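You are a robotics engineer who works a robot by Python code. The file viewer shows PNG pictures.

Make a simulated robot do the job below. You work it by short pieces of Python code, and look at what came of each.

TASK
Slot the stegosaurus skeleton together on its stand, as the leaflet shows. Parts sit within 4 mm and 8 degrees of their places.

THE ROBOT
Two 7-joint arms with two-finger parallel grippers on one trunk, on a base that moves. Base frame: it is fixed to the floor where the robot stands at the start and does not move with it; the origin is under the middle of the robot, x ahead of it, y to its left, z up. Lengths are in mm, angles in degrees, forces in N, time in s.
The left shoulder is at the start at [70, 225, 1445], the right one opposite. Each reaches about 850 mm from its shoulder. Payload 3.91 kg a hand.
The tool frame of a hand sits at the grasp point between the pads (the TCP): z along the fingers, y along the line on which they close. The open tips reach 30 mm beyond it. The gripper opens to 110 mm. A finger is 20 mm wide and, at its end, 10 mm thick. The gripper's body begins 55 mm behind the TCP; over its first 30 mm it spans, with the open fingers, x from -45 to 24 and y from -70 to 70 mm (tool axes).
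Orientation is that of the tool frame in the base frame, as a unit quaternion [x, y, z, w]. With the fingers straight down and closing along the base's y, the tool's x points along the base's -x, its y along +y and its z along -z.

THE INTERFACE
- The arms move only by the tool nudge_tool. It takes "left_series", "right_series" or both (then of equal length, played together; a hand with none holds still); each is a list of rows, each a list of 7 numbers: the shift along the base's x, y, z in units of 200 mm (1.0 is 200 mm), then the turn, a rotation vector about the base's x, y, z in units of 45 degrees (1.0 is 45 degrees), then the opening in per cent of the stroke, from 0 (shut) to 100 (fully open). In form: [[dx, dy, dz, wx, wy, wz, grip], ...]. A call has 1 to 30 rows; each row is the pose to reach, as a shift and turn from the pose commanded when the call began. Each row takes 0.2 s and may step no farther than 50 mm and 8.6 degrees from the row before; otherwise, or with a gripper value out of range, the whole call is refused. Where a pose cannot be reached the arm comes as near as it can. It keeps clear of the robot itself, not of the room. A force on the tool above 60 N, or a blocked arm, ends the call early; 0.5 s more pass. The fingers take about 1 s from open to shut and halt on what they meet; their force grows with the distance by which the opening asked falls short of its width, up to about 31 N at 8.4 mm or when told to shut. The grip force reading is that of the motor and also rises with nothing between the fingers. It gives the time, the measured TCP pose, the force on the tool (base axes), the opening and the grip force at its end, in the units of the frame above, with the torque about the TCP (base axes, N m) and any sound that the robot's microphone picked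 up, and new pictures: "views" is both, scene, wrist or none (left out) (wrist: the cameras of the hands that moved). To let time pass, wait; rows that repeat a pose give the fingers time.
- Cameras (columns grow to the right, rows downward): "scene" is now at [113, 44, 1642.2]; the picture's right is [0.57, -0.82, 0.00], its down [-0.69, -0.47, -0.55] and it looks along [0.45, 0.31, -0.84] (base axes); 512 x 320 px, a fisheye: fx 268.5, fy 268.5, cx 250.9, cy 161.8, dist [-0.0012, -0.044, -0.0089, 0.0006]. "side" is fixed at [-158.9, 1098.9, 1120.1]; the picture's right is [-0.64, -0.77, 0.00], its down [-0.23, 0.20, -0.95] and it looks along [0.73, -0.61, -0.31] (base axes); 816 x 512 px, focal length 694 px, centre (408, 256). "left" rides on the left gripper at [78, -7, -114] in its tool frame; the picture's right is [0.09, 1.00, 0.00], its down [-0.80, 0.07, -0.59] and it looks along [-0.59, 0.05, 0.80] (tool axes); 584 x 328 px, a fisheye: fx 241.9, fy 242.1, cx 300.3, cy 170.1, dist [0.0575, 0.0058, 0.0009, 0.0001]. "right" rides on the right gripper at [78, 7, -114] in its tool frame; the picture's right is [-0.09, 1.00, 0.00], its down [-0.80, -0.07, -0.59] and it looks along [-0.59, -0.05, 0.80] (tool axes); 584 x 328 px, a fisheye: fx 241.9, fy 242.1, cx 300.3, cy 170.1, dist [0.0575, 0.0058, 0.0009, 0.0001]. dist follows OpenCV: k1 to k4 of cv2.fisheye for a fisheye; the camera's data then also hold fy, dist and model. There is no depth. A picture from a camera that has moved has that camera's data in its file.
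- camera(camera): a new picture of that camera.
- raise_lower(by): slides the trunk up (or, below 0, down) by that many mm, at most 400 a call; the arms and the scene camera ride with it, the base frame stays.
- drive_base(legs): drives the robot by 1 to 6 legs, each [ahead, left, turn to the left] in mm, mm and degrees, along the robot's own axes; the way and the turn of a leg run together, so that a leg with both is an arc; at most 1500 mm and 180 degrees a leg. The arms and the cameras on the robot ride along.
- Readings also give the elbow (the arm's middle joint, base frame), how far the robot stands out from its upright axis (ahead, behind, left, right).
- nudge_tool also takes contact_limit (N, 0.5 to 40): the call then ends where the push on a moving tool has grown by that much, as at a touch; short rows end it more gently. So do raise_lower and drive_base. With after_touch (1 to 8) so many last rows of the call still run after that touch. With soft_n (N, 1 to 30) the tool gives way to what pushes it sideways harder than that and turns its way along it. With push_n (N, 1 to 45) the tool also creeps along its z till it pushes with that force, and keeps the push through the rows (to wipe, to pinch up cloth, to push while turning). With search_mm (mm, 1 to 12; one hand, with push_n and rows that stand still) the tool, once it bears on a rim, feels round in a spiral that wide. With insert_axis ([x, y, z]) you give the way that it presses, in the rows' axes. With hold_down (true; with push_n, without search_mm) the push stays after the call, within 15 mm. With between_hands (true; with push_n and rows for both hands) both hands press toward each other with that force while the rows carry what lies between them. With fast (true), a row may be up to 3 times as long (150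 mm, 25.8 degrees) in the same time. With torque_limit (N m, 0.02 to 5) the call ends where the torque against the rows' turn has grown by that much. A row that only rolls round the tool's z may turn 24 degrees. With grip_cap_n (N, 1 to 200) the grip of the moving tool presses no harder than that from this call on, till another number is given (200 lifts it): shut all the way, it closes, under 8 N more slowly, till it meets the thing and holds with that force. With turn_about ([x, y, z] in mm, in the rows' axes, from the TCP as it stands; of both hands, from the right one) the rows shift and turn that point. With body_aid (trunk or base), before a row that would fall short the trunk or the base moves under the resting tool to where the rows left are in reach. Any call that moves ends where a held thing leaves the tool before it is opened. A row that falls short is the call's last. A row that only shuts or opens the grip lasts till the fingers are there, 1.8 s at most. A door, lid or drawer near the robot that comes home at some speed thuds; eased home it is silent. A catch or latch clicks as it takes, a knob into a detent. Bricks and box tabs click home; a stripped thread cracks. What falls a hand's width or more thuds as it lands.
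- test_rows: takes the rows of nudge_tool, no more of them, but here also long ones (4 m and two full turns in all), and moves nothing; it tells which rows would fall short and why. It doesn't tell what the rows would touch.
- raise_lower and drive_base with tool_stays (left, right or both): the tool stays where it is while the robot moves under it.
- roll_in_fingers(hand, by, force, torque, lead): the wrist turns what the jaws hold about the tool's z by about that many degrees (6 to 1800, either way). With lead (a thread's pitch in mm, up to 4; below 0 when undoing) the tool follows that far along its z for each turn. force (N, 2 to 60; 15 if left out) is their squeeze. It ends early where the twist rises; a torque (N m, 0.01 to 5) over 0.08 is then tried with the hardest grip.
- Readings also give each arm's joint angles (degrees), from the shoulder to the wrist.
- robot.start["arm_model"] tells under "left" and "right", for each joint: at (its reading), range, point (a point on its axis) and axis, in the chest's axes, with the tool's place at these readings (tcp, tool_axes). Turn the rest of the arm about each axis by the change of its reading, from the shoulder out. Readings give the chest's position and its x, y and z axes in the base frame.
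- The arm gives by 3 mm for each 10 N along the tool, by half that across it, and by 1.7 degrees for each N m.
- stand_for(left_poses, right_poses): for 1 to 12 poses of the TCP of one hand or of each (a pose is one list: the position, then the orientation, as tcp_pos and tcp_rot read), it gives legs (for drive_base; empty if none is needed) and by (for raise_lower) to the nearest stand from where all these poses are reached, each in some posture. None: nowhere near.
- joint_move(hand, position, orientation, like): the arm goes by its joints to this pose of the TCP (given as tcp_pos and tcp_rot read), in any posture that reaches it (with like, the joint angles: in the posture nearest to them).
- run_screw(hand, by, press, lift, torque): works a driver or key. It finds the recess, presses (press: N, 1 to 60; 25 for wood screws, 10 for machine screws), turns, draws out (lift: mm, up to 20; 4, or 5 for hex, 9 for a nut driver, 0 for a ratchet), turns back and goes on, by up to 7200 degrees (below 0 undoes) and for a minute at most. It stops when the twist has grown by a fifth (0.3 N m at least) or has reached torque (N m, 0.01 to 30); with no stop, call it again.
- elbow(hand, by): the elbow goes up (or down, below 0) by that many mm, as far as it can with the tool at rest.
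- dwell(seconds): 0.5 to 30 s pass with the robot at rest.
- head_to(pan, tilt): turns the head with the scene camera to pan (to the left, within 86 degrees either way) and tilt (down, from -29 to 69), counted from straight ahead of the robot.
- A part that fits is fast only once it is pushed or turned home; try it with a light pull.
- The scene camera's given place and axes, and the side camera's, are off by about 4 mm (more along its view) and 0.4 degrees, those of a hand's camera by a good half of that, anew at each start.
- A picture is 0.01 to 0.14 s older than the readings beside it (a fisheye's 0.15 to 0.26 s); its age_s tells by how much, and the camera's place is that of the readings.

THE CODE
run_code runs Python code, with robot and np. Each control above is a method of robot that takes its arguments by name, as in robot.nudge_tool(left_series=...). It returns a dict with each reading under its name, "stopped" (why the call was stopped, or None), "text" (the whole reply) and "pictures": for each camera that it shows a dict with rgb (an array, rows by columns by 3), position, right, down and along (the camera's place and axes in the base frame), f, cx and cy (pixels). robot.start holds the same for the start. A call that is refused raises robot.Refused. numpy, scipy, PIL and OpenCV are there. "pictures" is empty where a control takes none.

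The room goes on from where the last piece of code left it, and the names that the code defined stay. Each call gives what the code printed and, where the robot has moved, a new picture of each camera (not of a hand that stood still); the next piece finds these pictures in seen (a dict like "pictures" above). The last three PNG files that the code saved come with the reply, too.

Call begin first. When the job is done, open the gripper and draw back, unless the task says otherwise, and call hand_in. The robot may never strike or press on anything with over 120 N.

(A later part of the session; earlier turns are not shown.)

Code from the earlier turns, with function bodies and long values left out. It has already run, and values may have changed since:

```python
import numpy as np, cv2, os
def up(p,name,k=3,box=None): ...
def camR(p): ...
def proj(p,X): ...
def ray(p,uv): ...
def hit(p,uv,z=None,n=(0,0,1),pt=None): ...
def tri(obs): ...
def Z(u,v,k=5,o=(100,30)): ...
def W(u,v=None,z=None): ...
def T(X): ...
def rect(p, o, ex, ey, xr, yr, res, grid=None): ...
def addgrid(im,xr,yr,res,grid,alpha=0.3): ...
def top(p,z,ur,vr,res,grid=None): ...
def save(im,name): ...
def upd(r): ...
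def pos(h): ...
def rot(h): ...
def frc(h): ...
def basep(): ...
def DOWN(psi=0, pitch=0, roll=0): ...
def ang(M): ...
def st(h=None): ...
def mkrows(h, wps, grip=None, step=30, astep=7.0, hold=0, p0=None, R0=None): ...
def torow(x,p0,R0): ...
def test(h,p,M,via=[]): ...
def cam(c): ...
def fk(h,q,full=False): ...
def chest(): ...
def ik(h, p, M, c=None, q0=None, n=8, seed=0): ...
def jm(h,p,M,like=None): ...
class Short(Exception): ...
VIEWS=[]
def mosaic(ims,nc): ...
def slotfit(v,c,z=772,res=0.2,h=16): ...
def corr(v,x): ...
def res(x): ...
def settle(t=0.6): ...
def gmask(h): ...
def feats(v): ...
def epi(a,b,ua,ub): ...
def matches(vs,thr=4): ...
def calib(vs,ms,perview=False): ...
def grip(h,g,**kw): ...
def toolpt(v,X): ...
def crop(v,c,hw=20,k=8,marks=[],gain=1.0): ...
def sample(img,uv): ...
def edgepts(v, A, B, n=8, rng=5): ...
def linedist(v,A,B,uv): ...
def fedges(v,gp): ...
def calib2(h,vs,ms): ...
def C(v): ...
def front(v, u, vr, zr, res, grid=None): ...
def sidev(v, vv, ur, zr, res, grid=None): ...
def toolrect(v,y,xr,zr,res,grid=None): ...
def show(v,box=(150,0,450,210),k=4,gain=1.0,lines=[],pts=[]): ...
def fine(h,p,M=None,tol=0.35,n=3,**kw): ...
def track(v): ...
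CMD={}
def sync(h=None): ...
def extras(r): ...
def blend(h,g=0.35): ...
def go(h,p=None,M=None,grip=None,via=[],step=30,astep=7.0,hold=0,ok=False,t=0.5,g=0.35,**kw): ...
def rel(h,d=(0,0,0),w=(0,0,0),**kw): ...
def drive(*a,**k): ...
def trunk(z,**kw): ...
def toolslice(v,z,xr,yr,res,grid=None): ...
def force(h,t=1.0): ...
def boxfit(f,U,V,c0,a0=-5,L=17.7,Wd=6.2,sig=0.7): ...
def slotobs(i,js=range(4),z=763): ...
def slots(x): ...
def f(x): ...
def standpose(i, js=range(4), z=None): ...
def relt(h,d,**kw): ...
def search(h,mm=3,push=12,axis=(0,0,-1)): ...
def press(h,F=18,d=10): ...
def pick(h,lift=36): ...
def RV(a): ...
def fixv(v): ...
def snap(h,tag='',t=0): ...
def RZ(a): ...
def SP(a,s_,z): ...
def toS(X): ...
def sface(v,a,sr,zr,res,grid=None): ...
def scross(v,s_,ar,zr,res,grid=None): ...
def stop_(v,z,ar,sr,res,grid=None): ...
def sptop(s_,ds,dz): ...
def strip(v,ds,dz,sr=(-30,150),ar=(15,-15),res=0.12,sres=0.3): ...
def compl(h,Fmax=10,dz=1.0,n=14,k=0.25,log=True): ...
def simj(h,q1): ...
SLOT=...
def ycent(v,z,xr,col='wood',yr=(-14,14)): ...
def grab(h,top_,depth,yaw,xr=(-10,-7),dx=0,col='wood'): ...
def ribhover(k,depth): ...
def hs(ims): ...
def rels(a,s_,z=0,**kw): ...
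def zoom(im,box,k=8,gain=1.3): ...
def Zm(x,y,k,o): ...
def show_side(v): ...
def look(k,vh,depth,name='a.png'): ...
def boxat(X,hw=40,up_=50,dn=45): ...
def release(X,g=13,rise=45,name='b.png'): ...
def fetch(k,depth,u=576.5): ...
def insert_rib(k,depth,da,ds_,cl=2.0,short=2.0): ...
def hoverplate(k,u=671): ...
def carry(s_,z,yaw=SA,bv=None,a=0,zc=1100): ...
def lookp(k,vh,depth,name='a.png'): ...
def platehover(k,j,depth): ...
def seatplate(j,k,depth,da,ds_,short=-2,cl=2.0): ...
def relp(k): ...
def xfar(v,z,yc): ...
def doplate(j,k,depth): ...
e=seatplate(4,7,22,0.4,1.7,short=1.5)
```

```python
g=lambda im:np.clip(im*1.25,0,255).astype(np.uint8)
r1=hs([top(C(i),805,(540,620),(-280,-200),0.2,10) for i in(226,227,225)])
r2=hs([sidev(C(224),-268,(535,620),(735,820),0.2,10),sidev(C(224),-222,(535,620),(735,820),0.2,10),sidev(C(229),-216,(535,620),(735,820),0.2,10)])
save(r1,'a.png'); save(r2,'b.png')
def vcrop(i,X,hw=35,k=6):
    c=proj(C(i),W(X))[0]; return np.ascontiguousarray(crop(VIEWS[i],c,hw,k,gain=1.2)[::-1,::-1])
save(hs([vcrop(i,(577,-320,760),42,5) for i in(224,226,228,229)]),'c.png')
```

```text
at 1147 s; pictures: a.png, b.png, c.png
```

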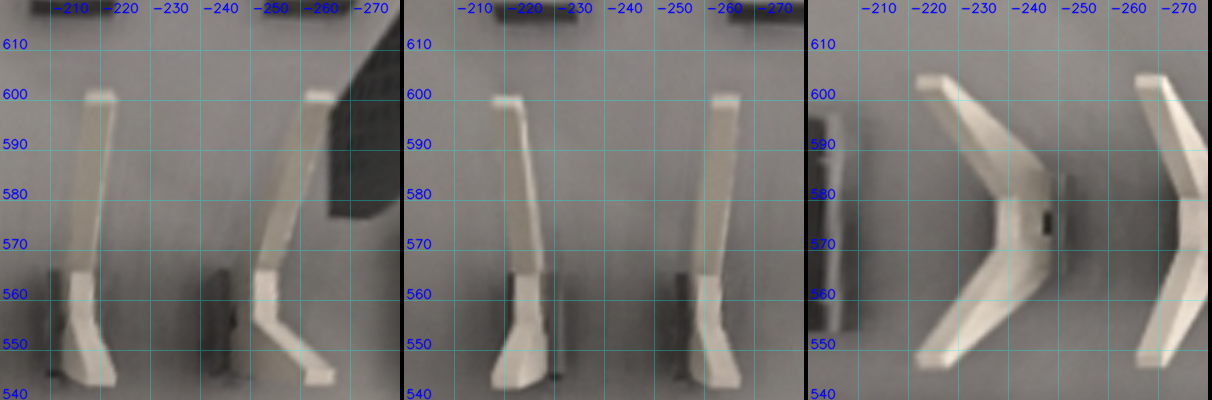

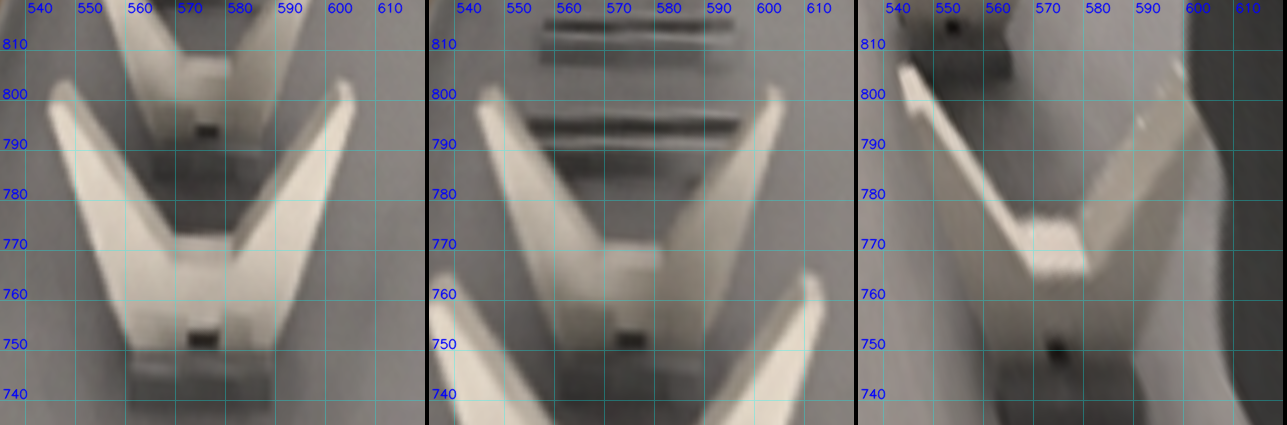

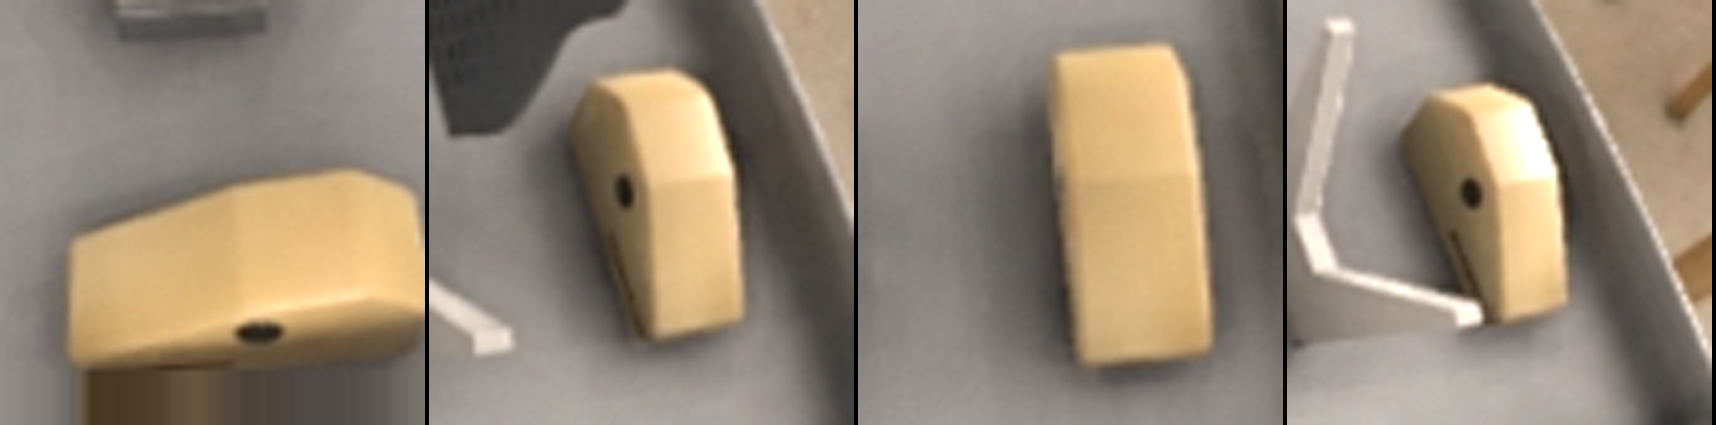

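```python
SPK={0:-221.0,1:-266.0}
def fetchspike(j):
    p=CMD['right'][0].copy(); p[2]=1085 if p[1]>150 else 950
    go('right',p,None,grip=24); drive(150,SPK[j]+225)
    u=575.5+17
    go('right',(u,SPK[j],950),DOWN(0)); go('right',(u,SPK[j],845),DOWN(0),step=20); go('right',(u,SPK[j],845),DOWN(0))
    v=snap('right','spike'); a,b=ycent(v,v['tcp'][2]-767.5,(13,21),'white'); print('edges',a,b,v['tcp'])
    if not 4.5<b-a<11 or abs(a+3)>6: raise Short('check')
    relt('right',(0,a+3,0)); p=CMD['right'][0].copy(); p[2]=796.5
    go('right',p,DOWN(0),contact_limit=3,step=8)
    v=snap('right','spike'); a,b=ycent(v,v['tcp'][2]-767.5,(14,21),'white',yr=(-9,9)); print('edges',a,b,v['tcp'])
    if 0.9<abs(a+3)<3: relt('right',(0,a+3,0))
    return pick('right',40)
def looks(k,vh):
    v=snap('right','spike'); sv=snap('side','spike'); s0,zb=SLOT[k]; print(v['id'],toS(v['tcp']),ang(v['R']))
    save(hs([toolslice(u,29,(-5,60),(10,-10),0.11,5) for u in(vh,v)]+[toolslice(v,v['tcp'][2]-zb-7,(-10,55),(42,-42),0.11,5),scross(sv,s0+3,(-30,30),(zb-15,zb+65),0.14,5)]),'a.png')
def spikehover(k): return SLOT[k][1]+7+12+51.5
vh=fetchspike(0); carry(SLOT[8][0]+1,spikehover(8),a=17); looks(8,vh)
```

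```text
edges -2.5 3.6000000000000014 [ 593.29 -221.65  844.47]
edges -2.5 3.4000000000000004 [ 591.59 -220.67  797.14]
grip 5.2 30.5 [-0.38  0.3  -0.24]
[0.03 0.27 0.05]
233 [  16.04 -208.17  923.76] [-5.56  0.11 -0.04]
at 1184 s; pictures: scene, right, left, side, a.png
```

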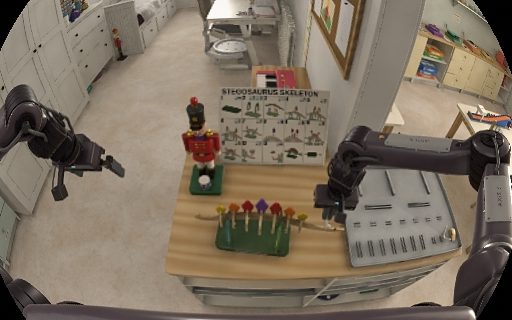

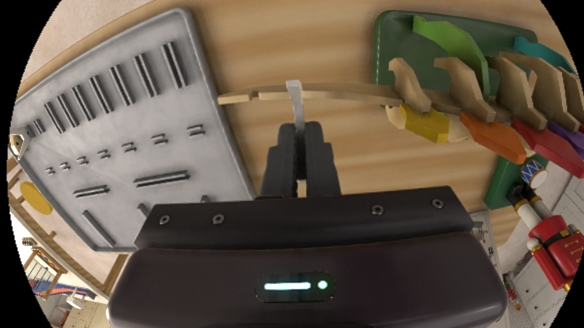

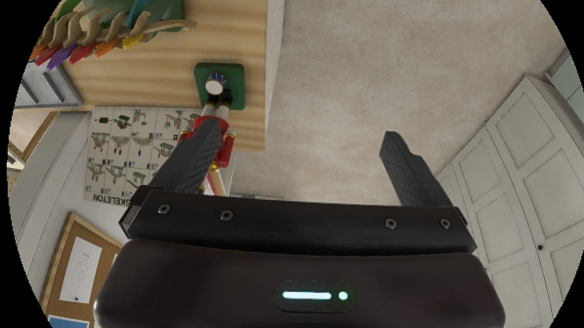

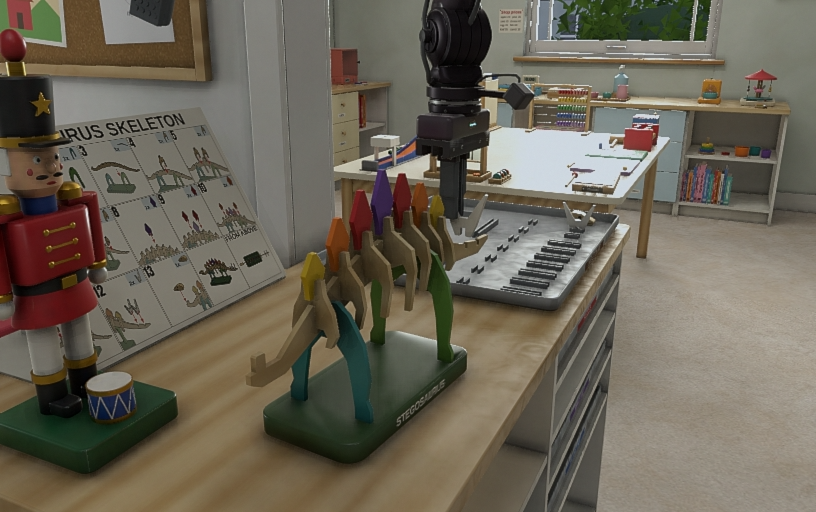

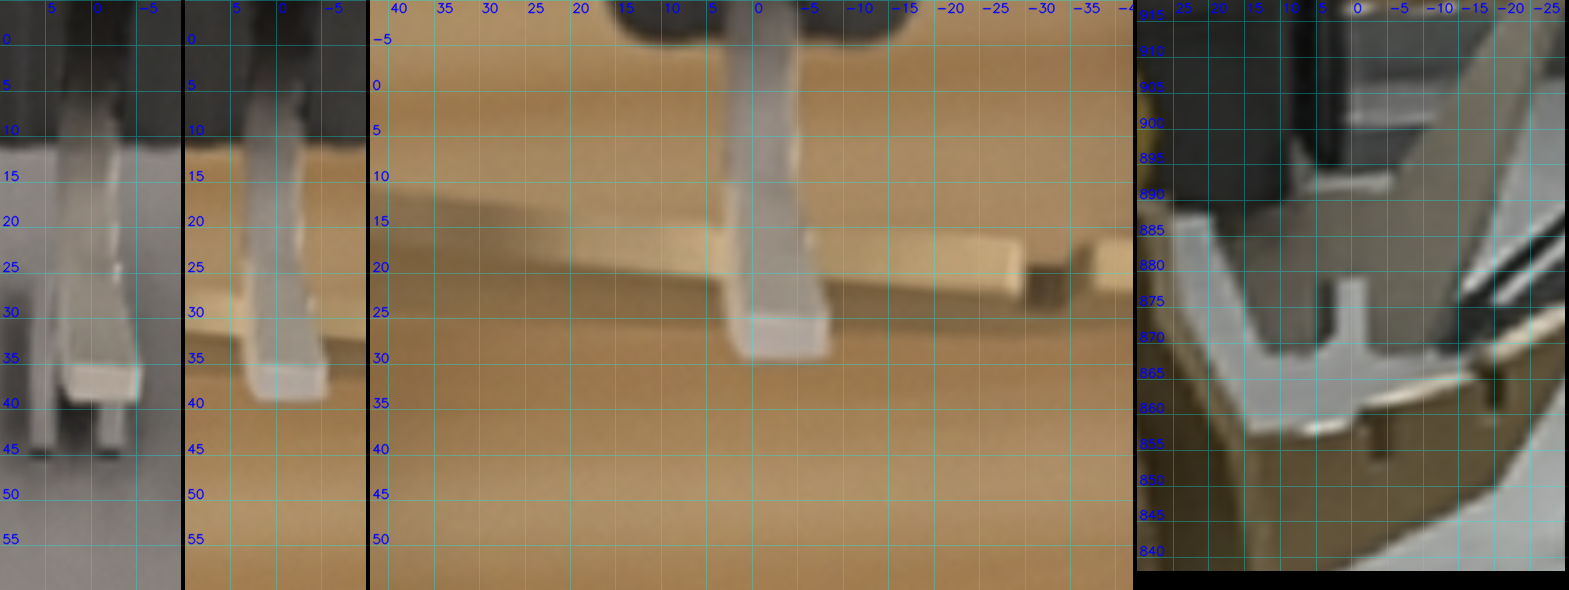

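```python
s0=snap('side')
rels(-0.5,-0.8,0,g=0); z0=CMD['right'][0][2]
r=rel('right',(0,0,-23),step=1.0,contact_limit=1.5,ok=True,g=0); print(z0-pos('right')[2],toS(pos('right')),force('right'))
s1=snap('side')
save(hs([zoom(i,(435,190,505,275),7) for i in(s0,s1)]+[zoom(i,(240,320,300,400),6) for i in(s0,s1)]),'a.png')
```

```text
22.0 [  16.11 -208.63  901.5 ] (array([-0.19,  0.04, -0.1 ]), array([-0.01,  0.  ,  0.02]))
at 1191 s; pictures: scene, right, side, a.png
```

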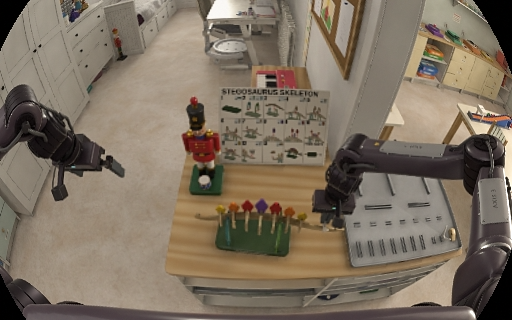

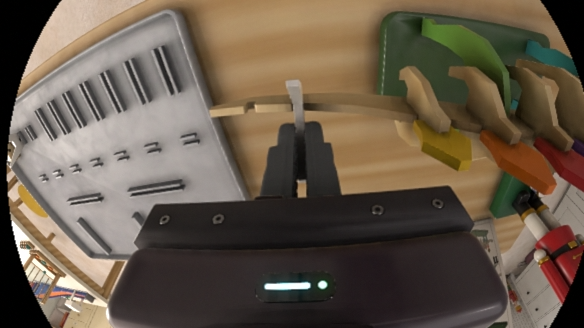

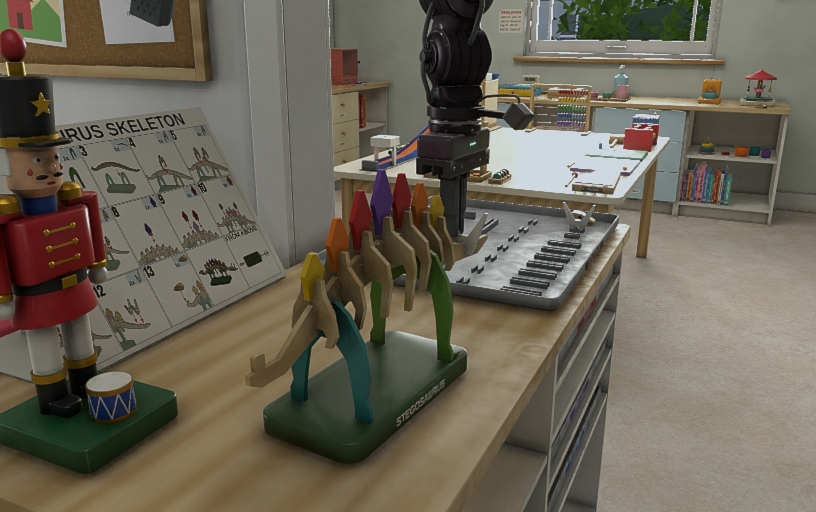

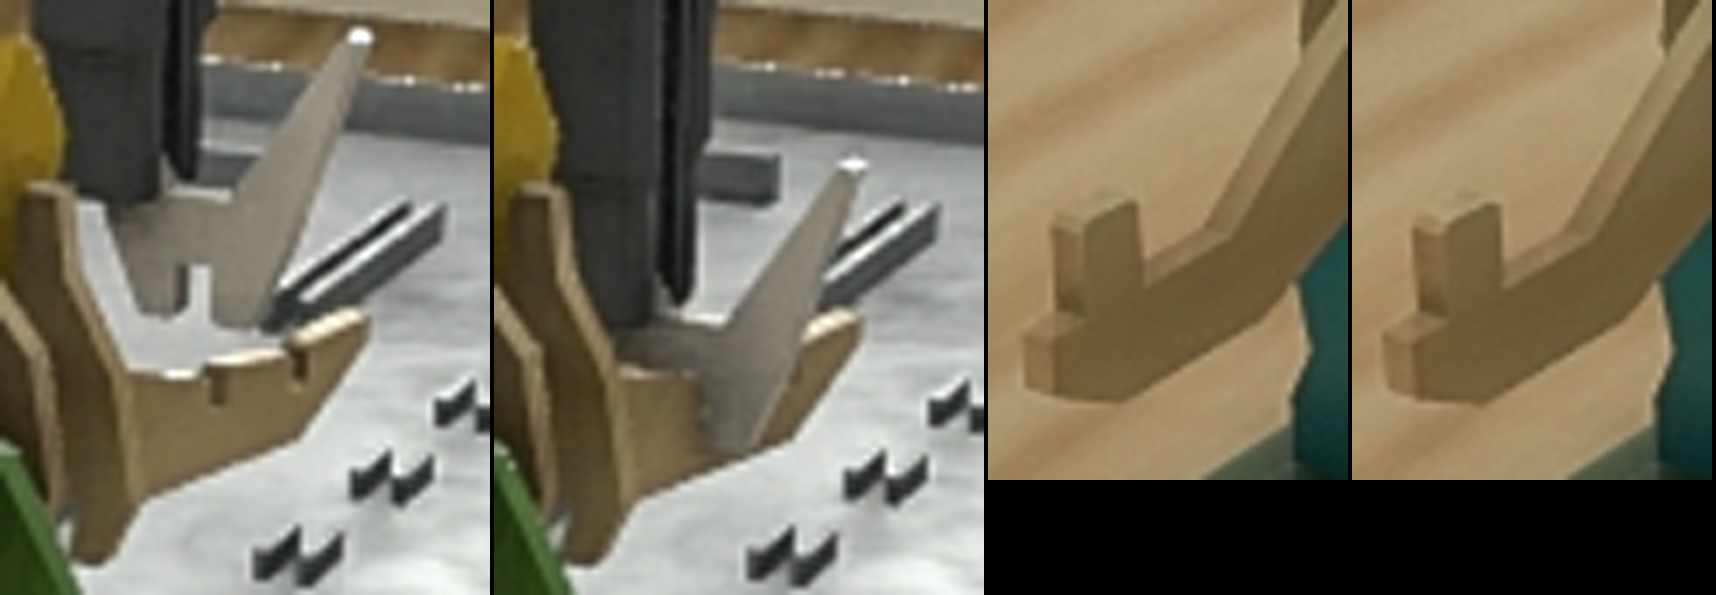

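```python
rel('right',(0,0,-2.0),step=1,g=0,contact_limit=1.5,ok=True)
release(SP(0,SLOT[8][0],SLOT[8][1]+15),g=13,rise=55)
vh=fetchspike(1); carry(SLOT[9][0]+1,spikehover(9),a=17); looks(9,vh)
```

```text
edges -4.299999999999999 2.0 [ 590.28 -263.25  843.82]
edges -1.7999999999999998 4.200000000000001 [ 591.02 -267.56  796.09]
grip 5.1 31.1 [ 0.26 -0.32  0.28]
[ 0.08 -0.02  0.51]
242 [  15.88 -240.81  919.13] [-5.85 -0.12  0.12]
at 1238 s; pictures: scene, right, left, side, b.png, a.png
```

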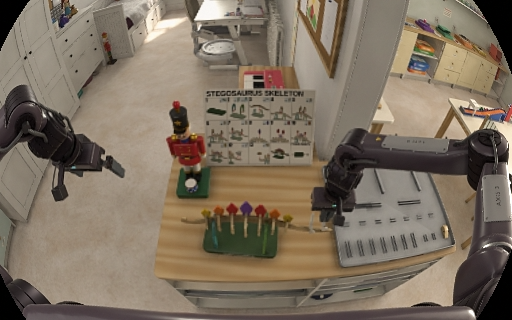

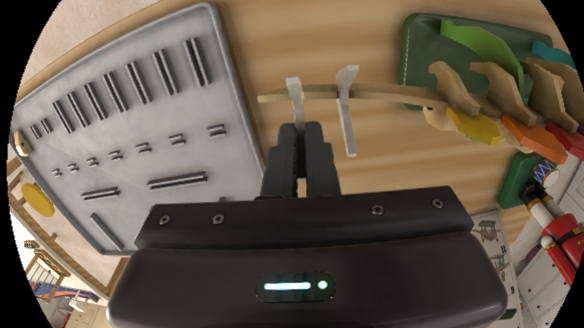

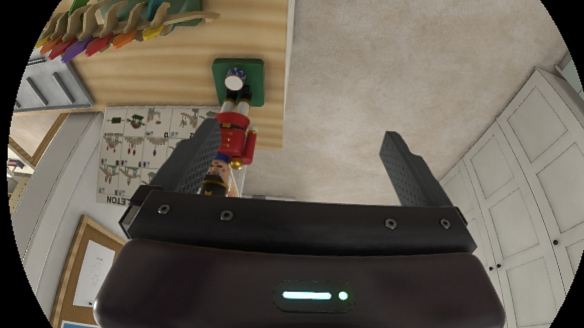

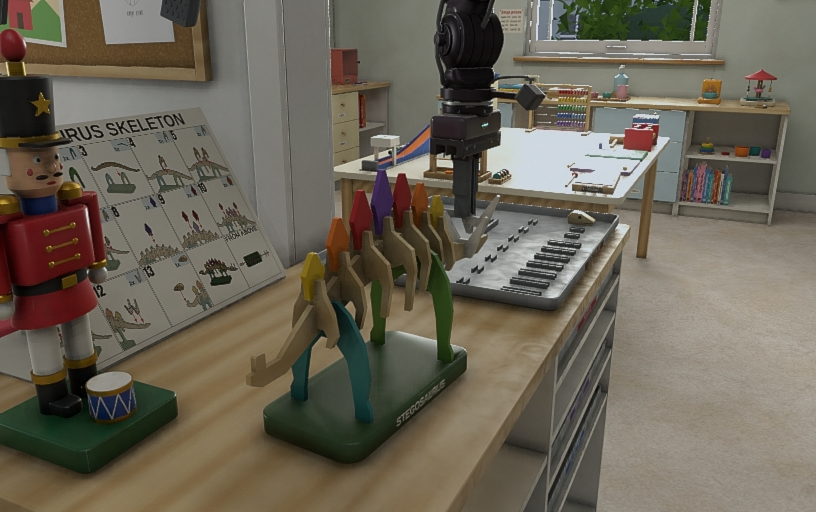

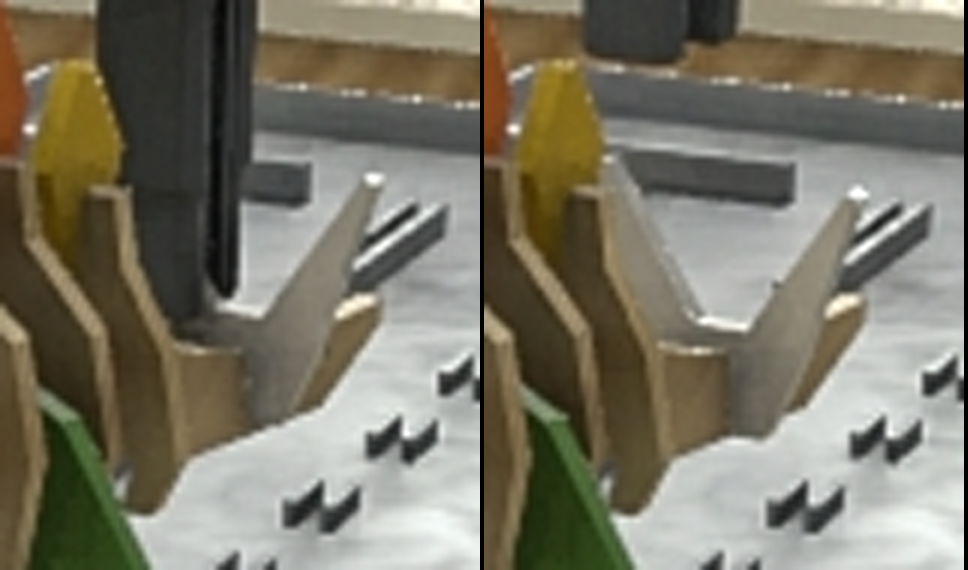

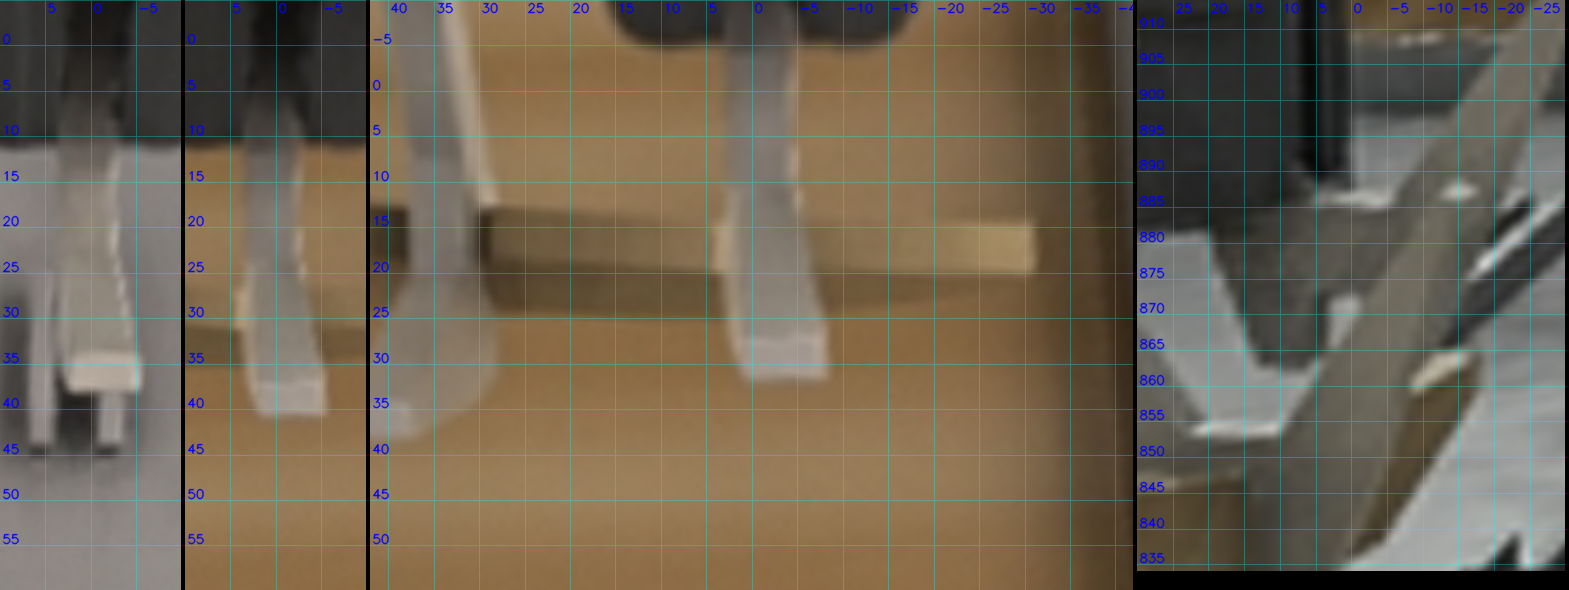

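```python
sA=VIEWS[234]; print(sA['hand'],sA['tag'])
rel('right',(0,0,28),step=8); sB=snap('side'); vB=snap('right')
save(hs([toolrect(u,3,(-25,60),(-20,65),0.12,5) for u in(sA,sB)]),'a.png')
```

```text
side spike
at 1240 s; pictures: scene, right, side, a.png
```

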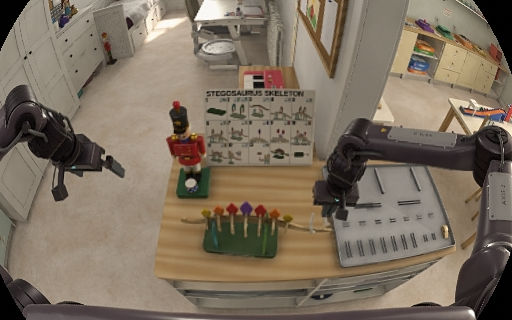

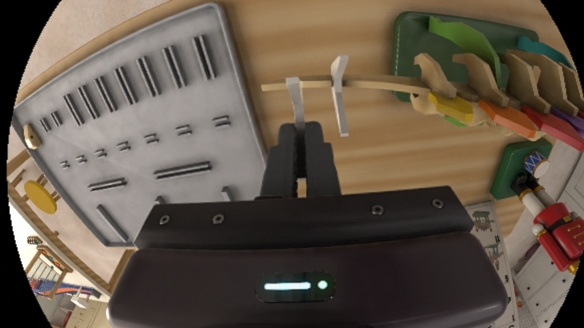

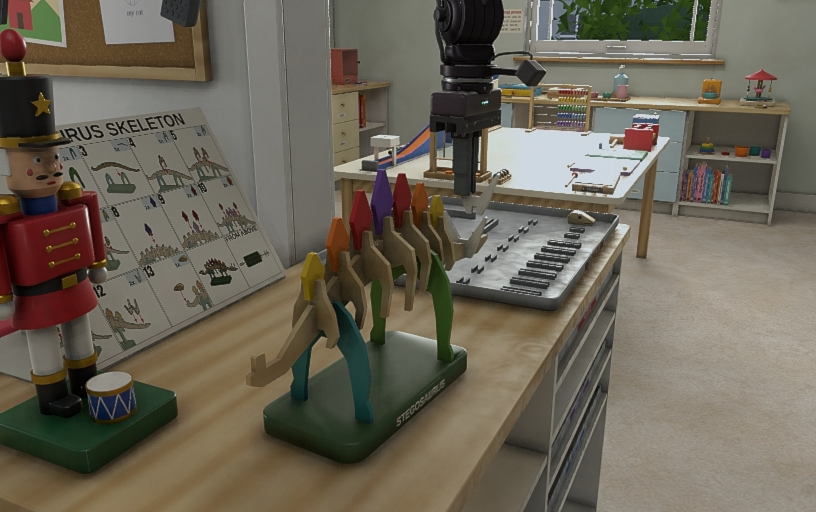

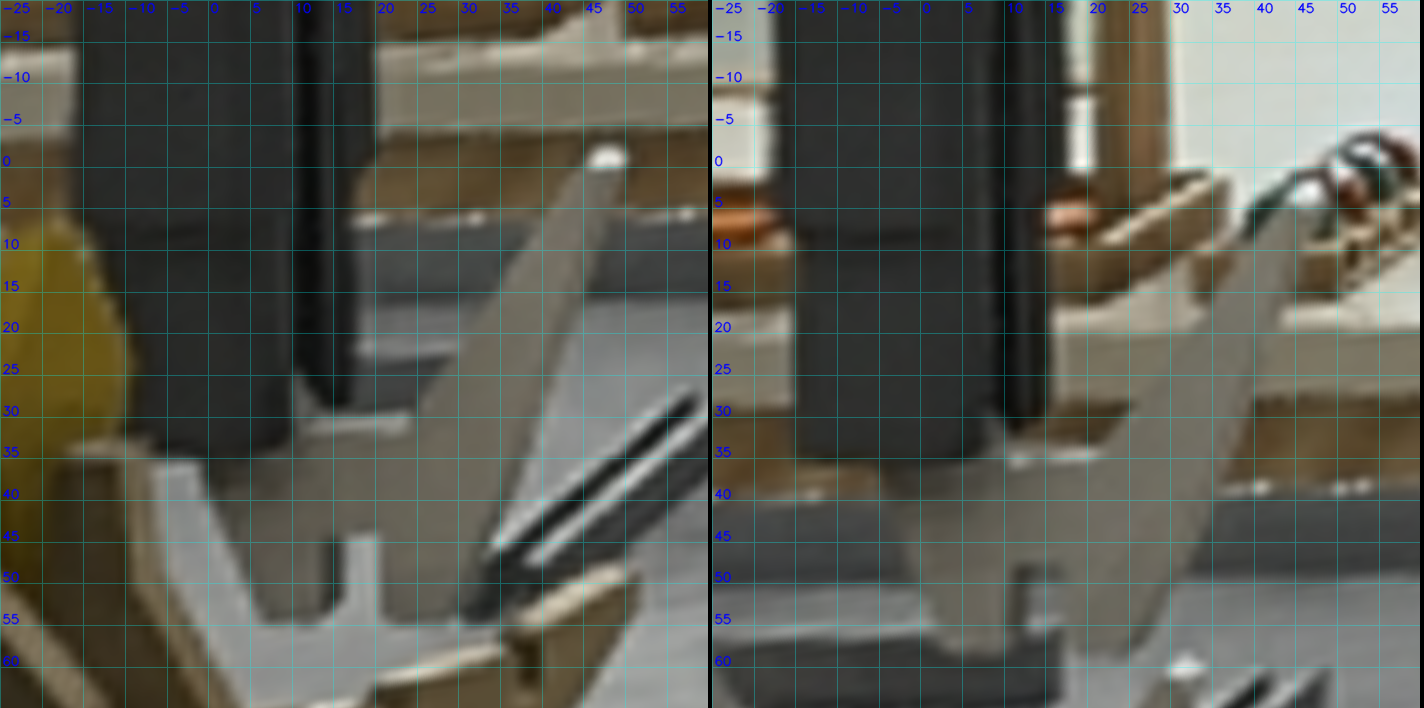

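```python
rels(-0.9,-1.1,-31,step=6,g=0,contact_limit=1.5); looks(9,vh)
```

```text
246 [  15.59 -241.35  915.99] [-5.86 -0.09  0.06]
at 1242 s; pictures: scene, right, side, a.png
```

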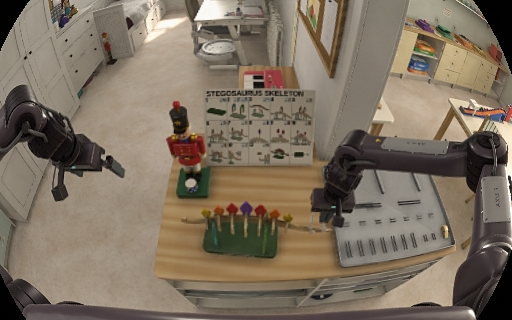

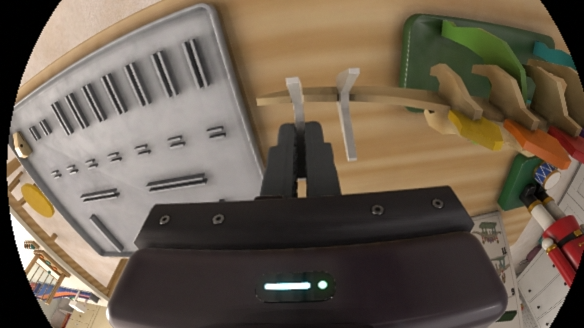

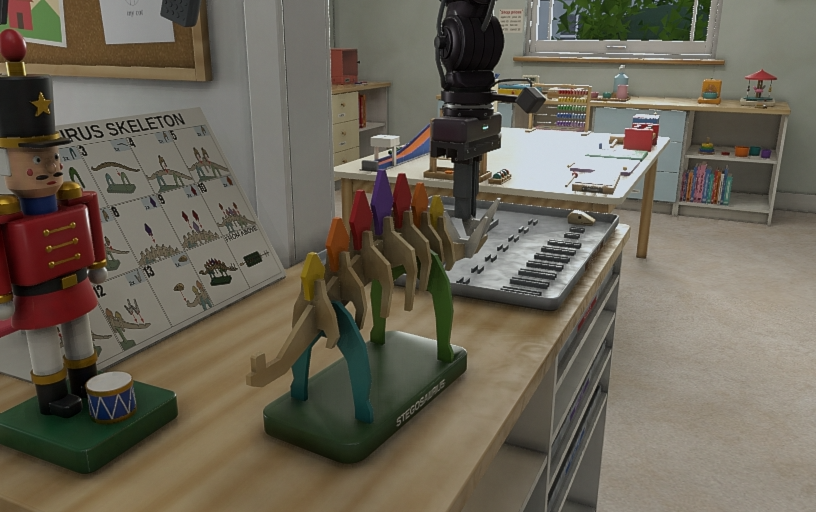

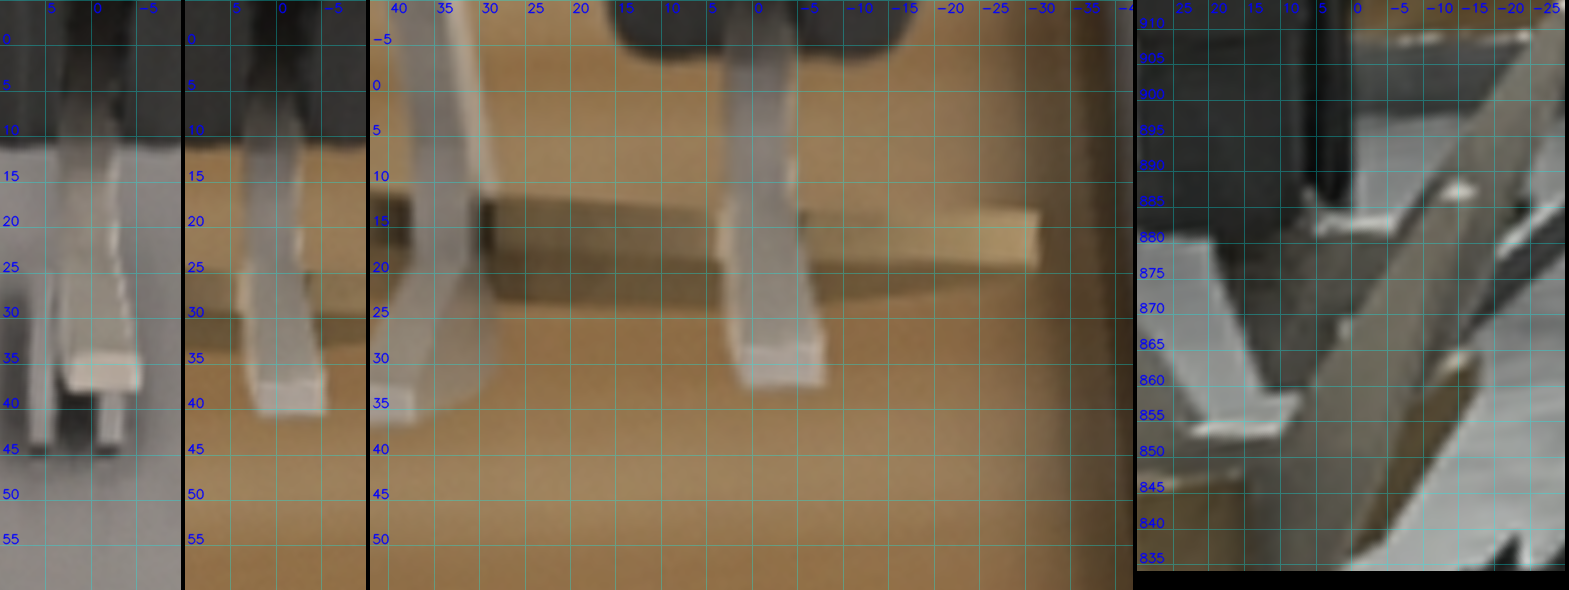

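```python
s0=snap('side')
rels(0,-1.2,0,g=0); z0=CMD['right'][0][2]
r=rel('right',(0,0,-19),step=1.0,contact_limit=1.5,ok=True,g=0); print(z0-pos('right')[2],toS(pos('right')),force('right'))
s1=snap('side'); v=snap('right')
save(hs([zoom(i,(435,190,505,275),6) for i in(s0,s1)]+[zoom(i,(240,320,290,400),6) for i in(s0,s1)]),'a.png')
save(toolslice(v,v['tcp'][2]-856,(-10,55),(42,-42),0.12,5),'b.png')
```

```text
19.236749999999915 [  16.26 -243.58  897.1 ] (array([ 0.11, -0.28,  0.41]), array([ 0.02, -0.01, -0.04]))
at 1248 s; pictures: scene, right, side, a.png, b.png
```

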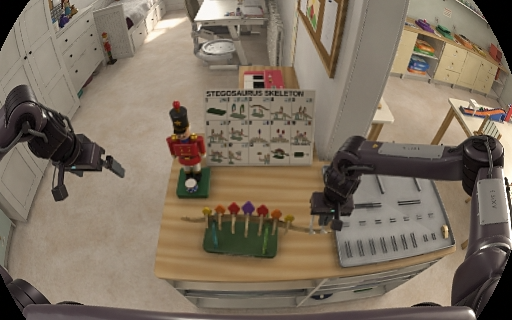

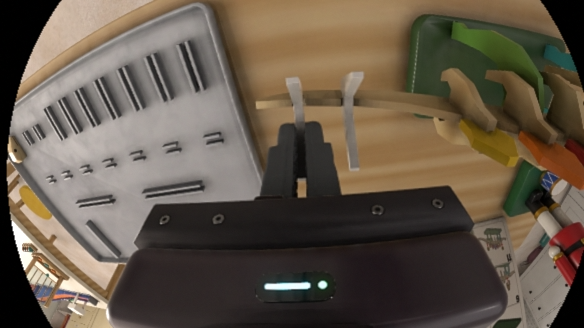

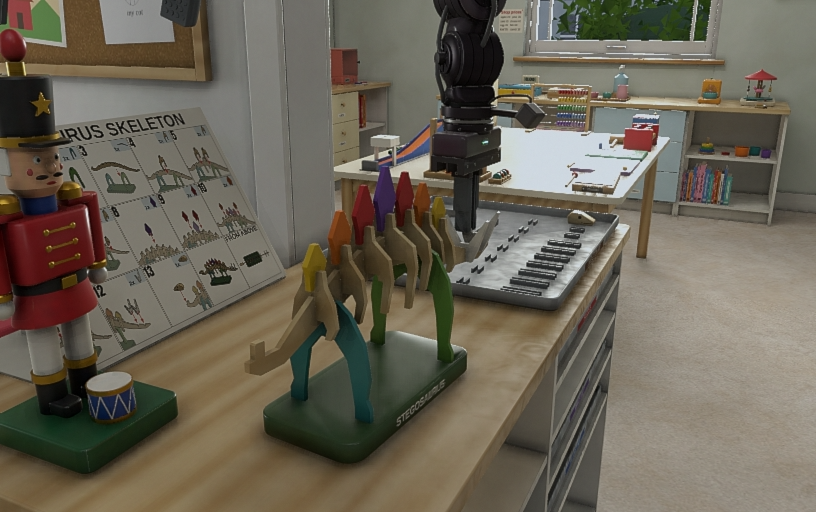

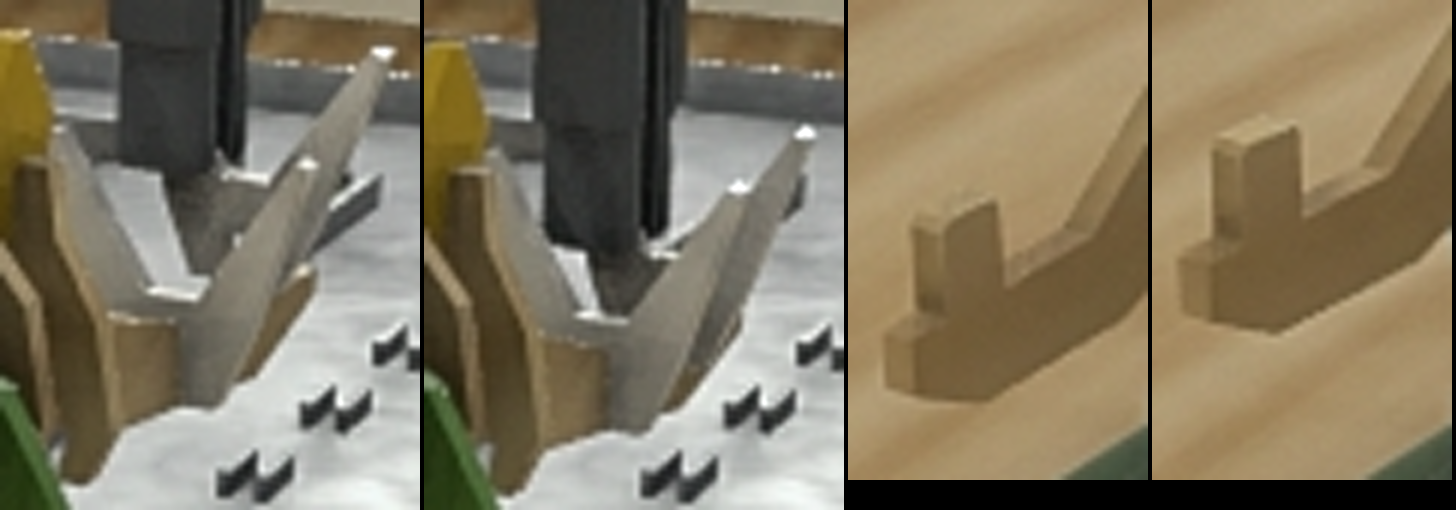

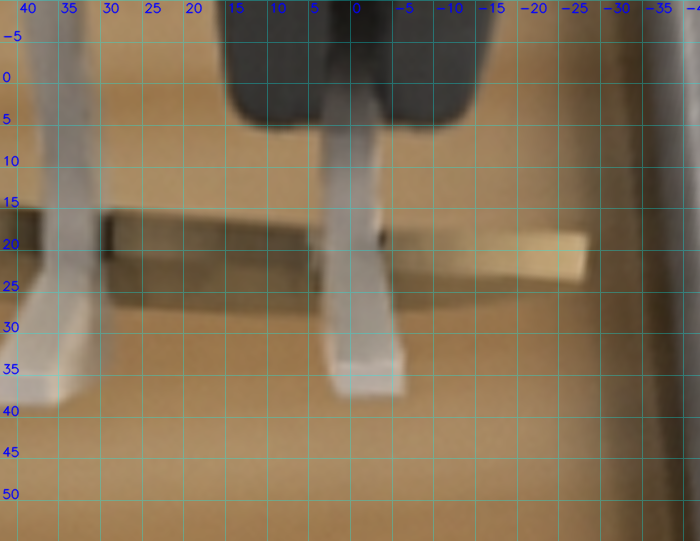

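```python
rel('right',(0,0,10),step=1.0,g=0); print(toS(pos('right')),force('right'))
s2=snap('side'); v=snap('right')
save(hs([zoom(i,(435,190,505,275),6) for i in(s0,s2)]+[zoom(i,(240,320,290,400),6) for i in(s0,s2)]),'a.png')
save(toolslice(v,v['tcp'][2]-856,(0,40),(42,-42),0.07,5),'b.png')
```

```text
[  17.55 -244.76  906.2 ] (array([0.09, 0.12, 0.11]), array([ 0.01, -0.  , -0.01]))
at 1252 s; pictures: scene, right, side, a.png, b.png
```

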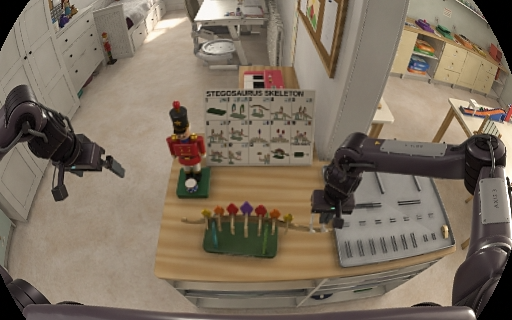

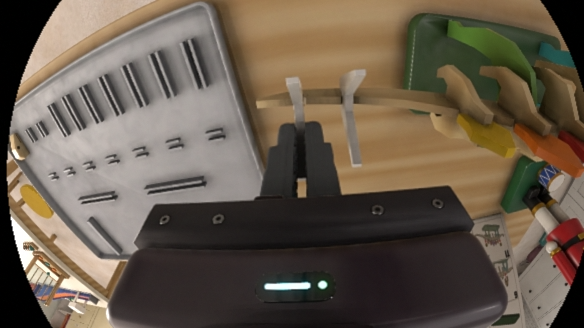

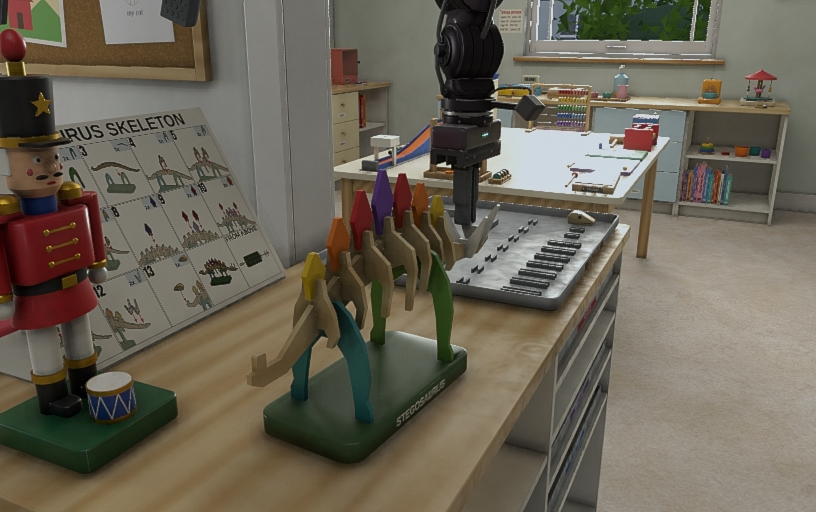

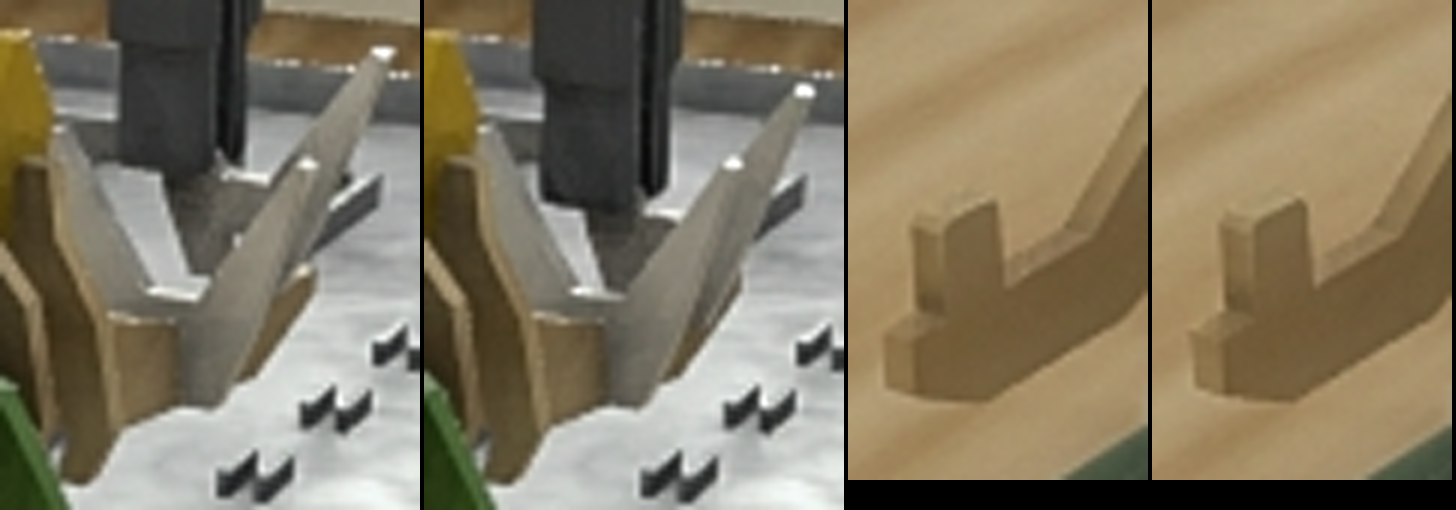

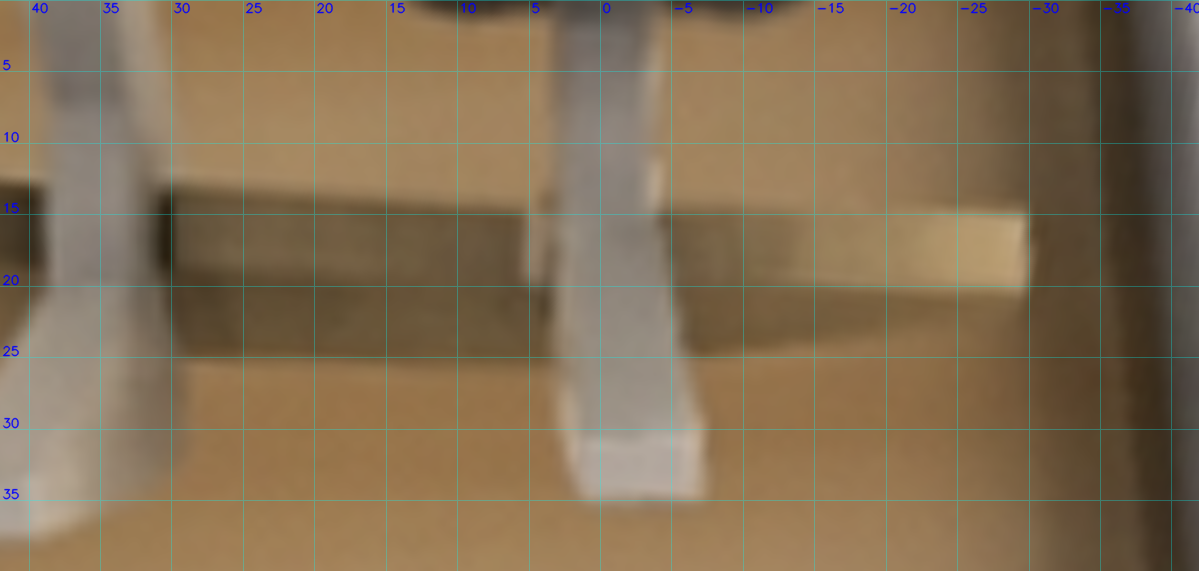

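```python
def shift(a,b,box,m=16):
    x0,y0,x1,y1=box; ga=cv2.cvtColor(a['rgb'],cv2.COLOR_RGB2GRAY).astype(np.float32); gb=cv2.cvtColor(b['rgb'],cv2.COLOR_RGB2GRAY).astype(np.float32)
    k=4; t=cv2.resize(ga[y0:y1,x0:x1],None,fx=k,fy=k,interpolation=cv2.INTER_CUBIC); s_=cv2.resize(gb[y0-m:y1+m,x0-m:x1+m],None,fx=k,fy=k,interpolation=cv2.INTER_CUBIC)
    c=cv2.matchTemplate(s_,t,cv2.TM_CCOEFF_NORMED); _,mx,_,l=cv2.minMaxLoc(c); return l[0]/k-m,l[1]/k-m,round(mx,2)
NECK=(243,348,285,390)
print(shift(s0,s1,NECK),shift(s0,s2,NECK))
def creep(zmin,ref,box,lim=1.2):
    while CMD['right'][0][2]>zmin+0.1:
        rel('right',(0,0,-1.0),g=0,t=0.5); sv=snap('side'); d=shift(ref,sv,box); print(round(CMD['right'][0][2],1),toS(pos('right')),d)
        if abs(d[1])>lim: return False
    return True
ok=creep(897.5,s0,NECK); print(ok)
v=snap('right'); save(toolslice(v,v['tcp'][2]-856,(0,40),(42,-42),0.07,5),'b.png')
```

```text
(-0.75, -11.5, 0.92) (0.75, -0.25, 0.99)
906.3 [  14.85 -242.77  907.2 ] (0.25, 0.25, 0.99)
905.3 [  15.47 -244.05  905.9 ] (0.0, 0.25, 1.0)
904.3 [  15.25 -243.44  904.6 ] (0.25, 0.0, 0.99)
903.3 [  16.86 -243.99  903.5 ] (-0.5, -0.25, 0.99)
902.3 [  16.92 -244.12  903.6 ] (-0.25, -0.25, 0.99)
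901.3 [  16.58 -243.26  902.1 ] (-0.5, -0.25, 0.99)
900.3 [  15.88 -244.4   901.6 ] (0.25, 0.0, 0.99)
899.3 [  15.71 -244.87  899.3 ] (0.5, -0.75, 0.99)
898.3 [  18.23 -243.09  897.7 ] (-0.25, -0.25, 0.99)
897.3 [  17.18 -243.68  896.8 ] (-0.25, -0.25, 0.99)
True
at 1263 s; pictures: scene, right, side, b.png
```

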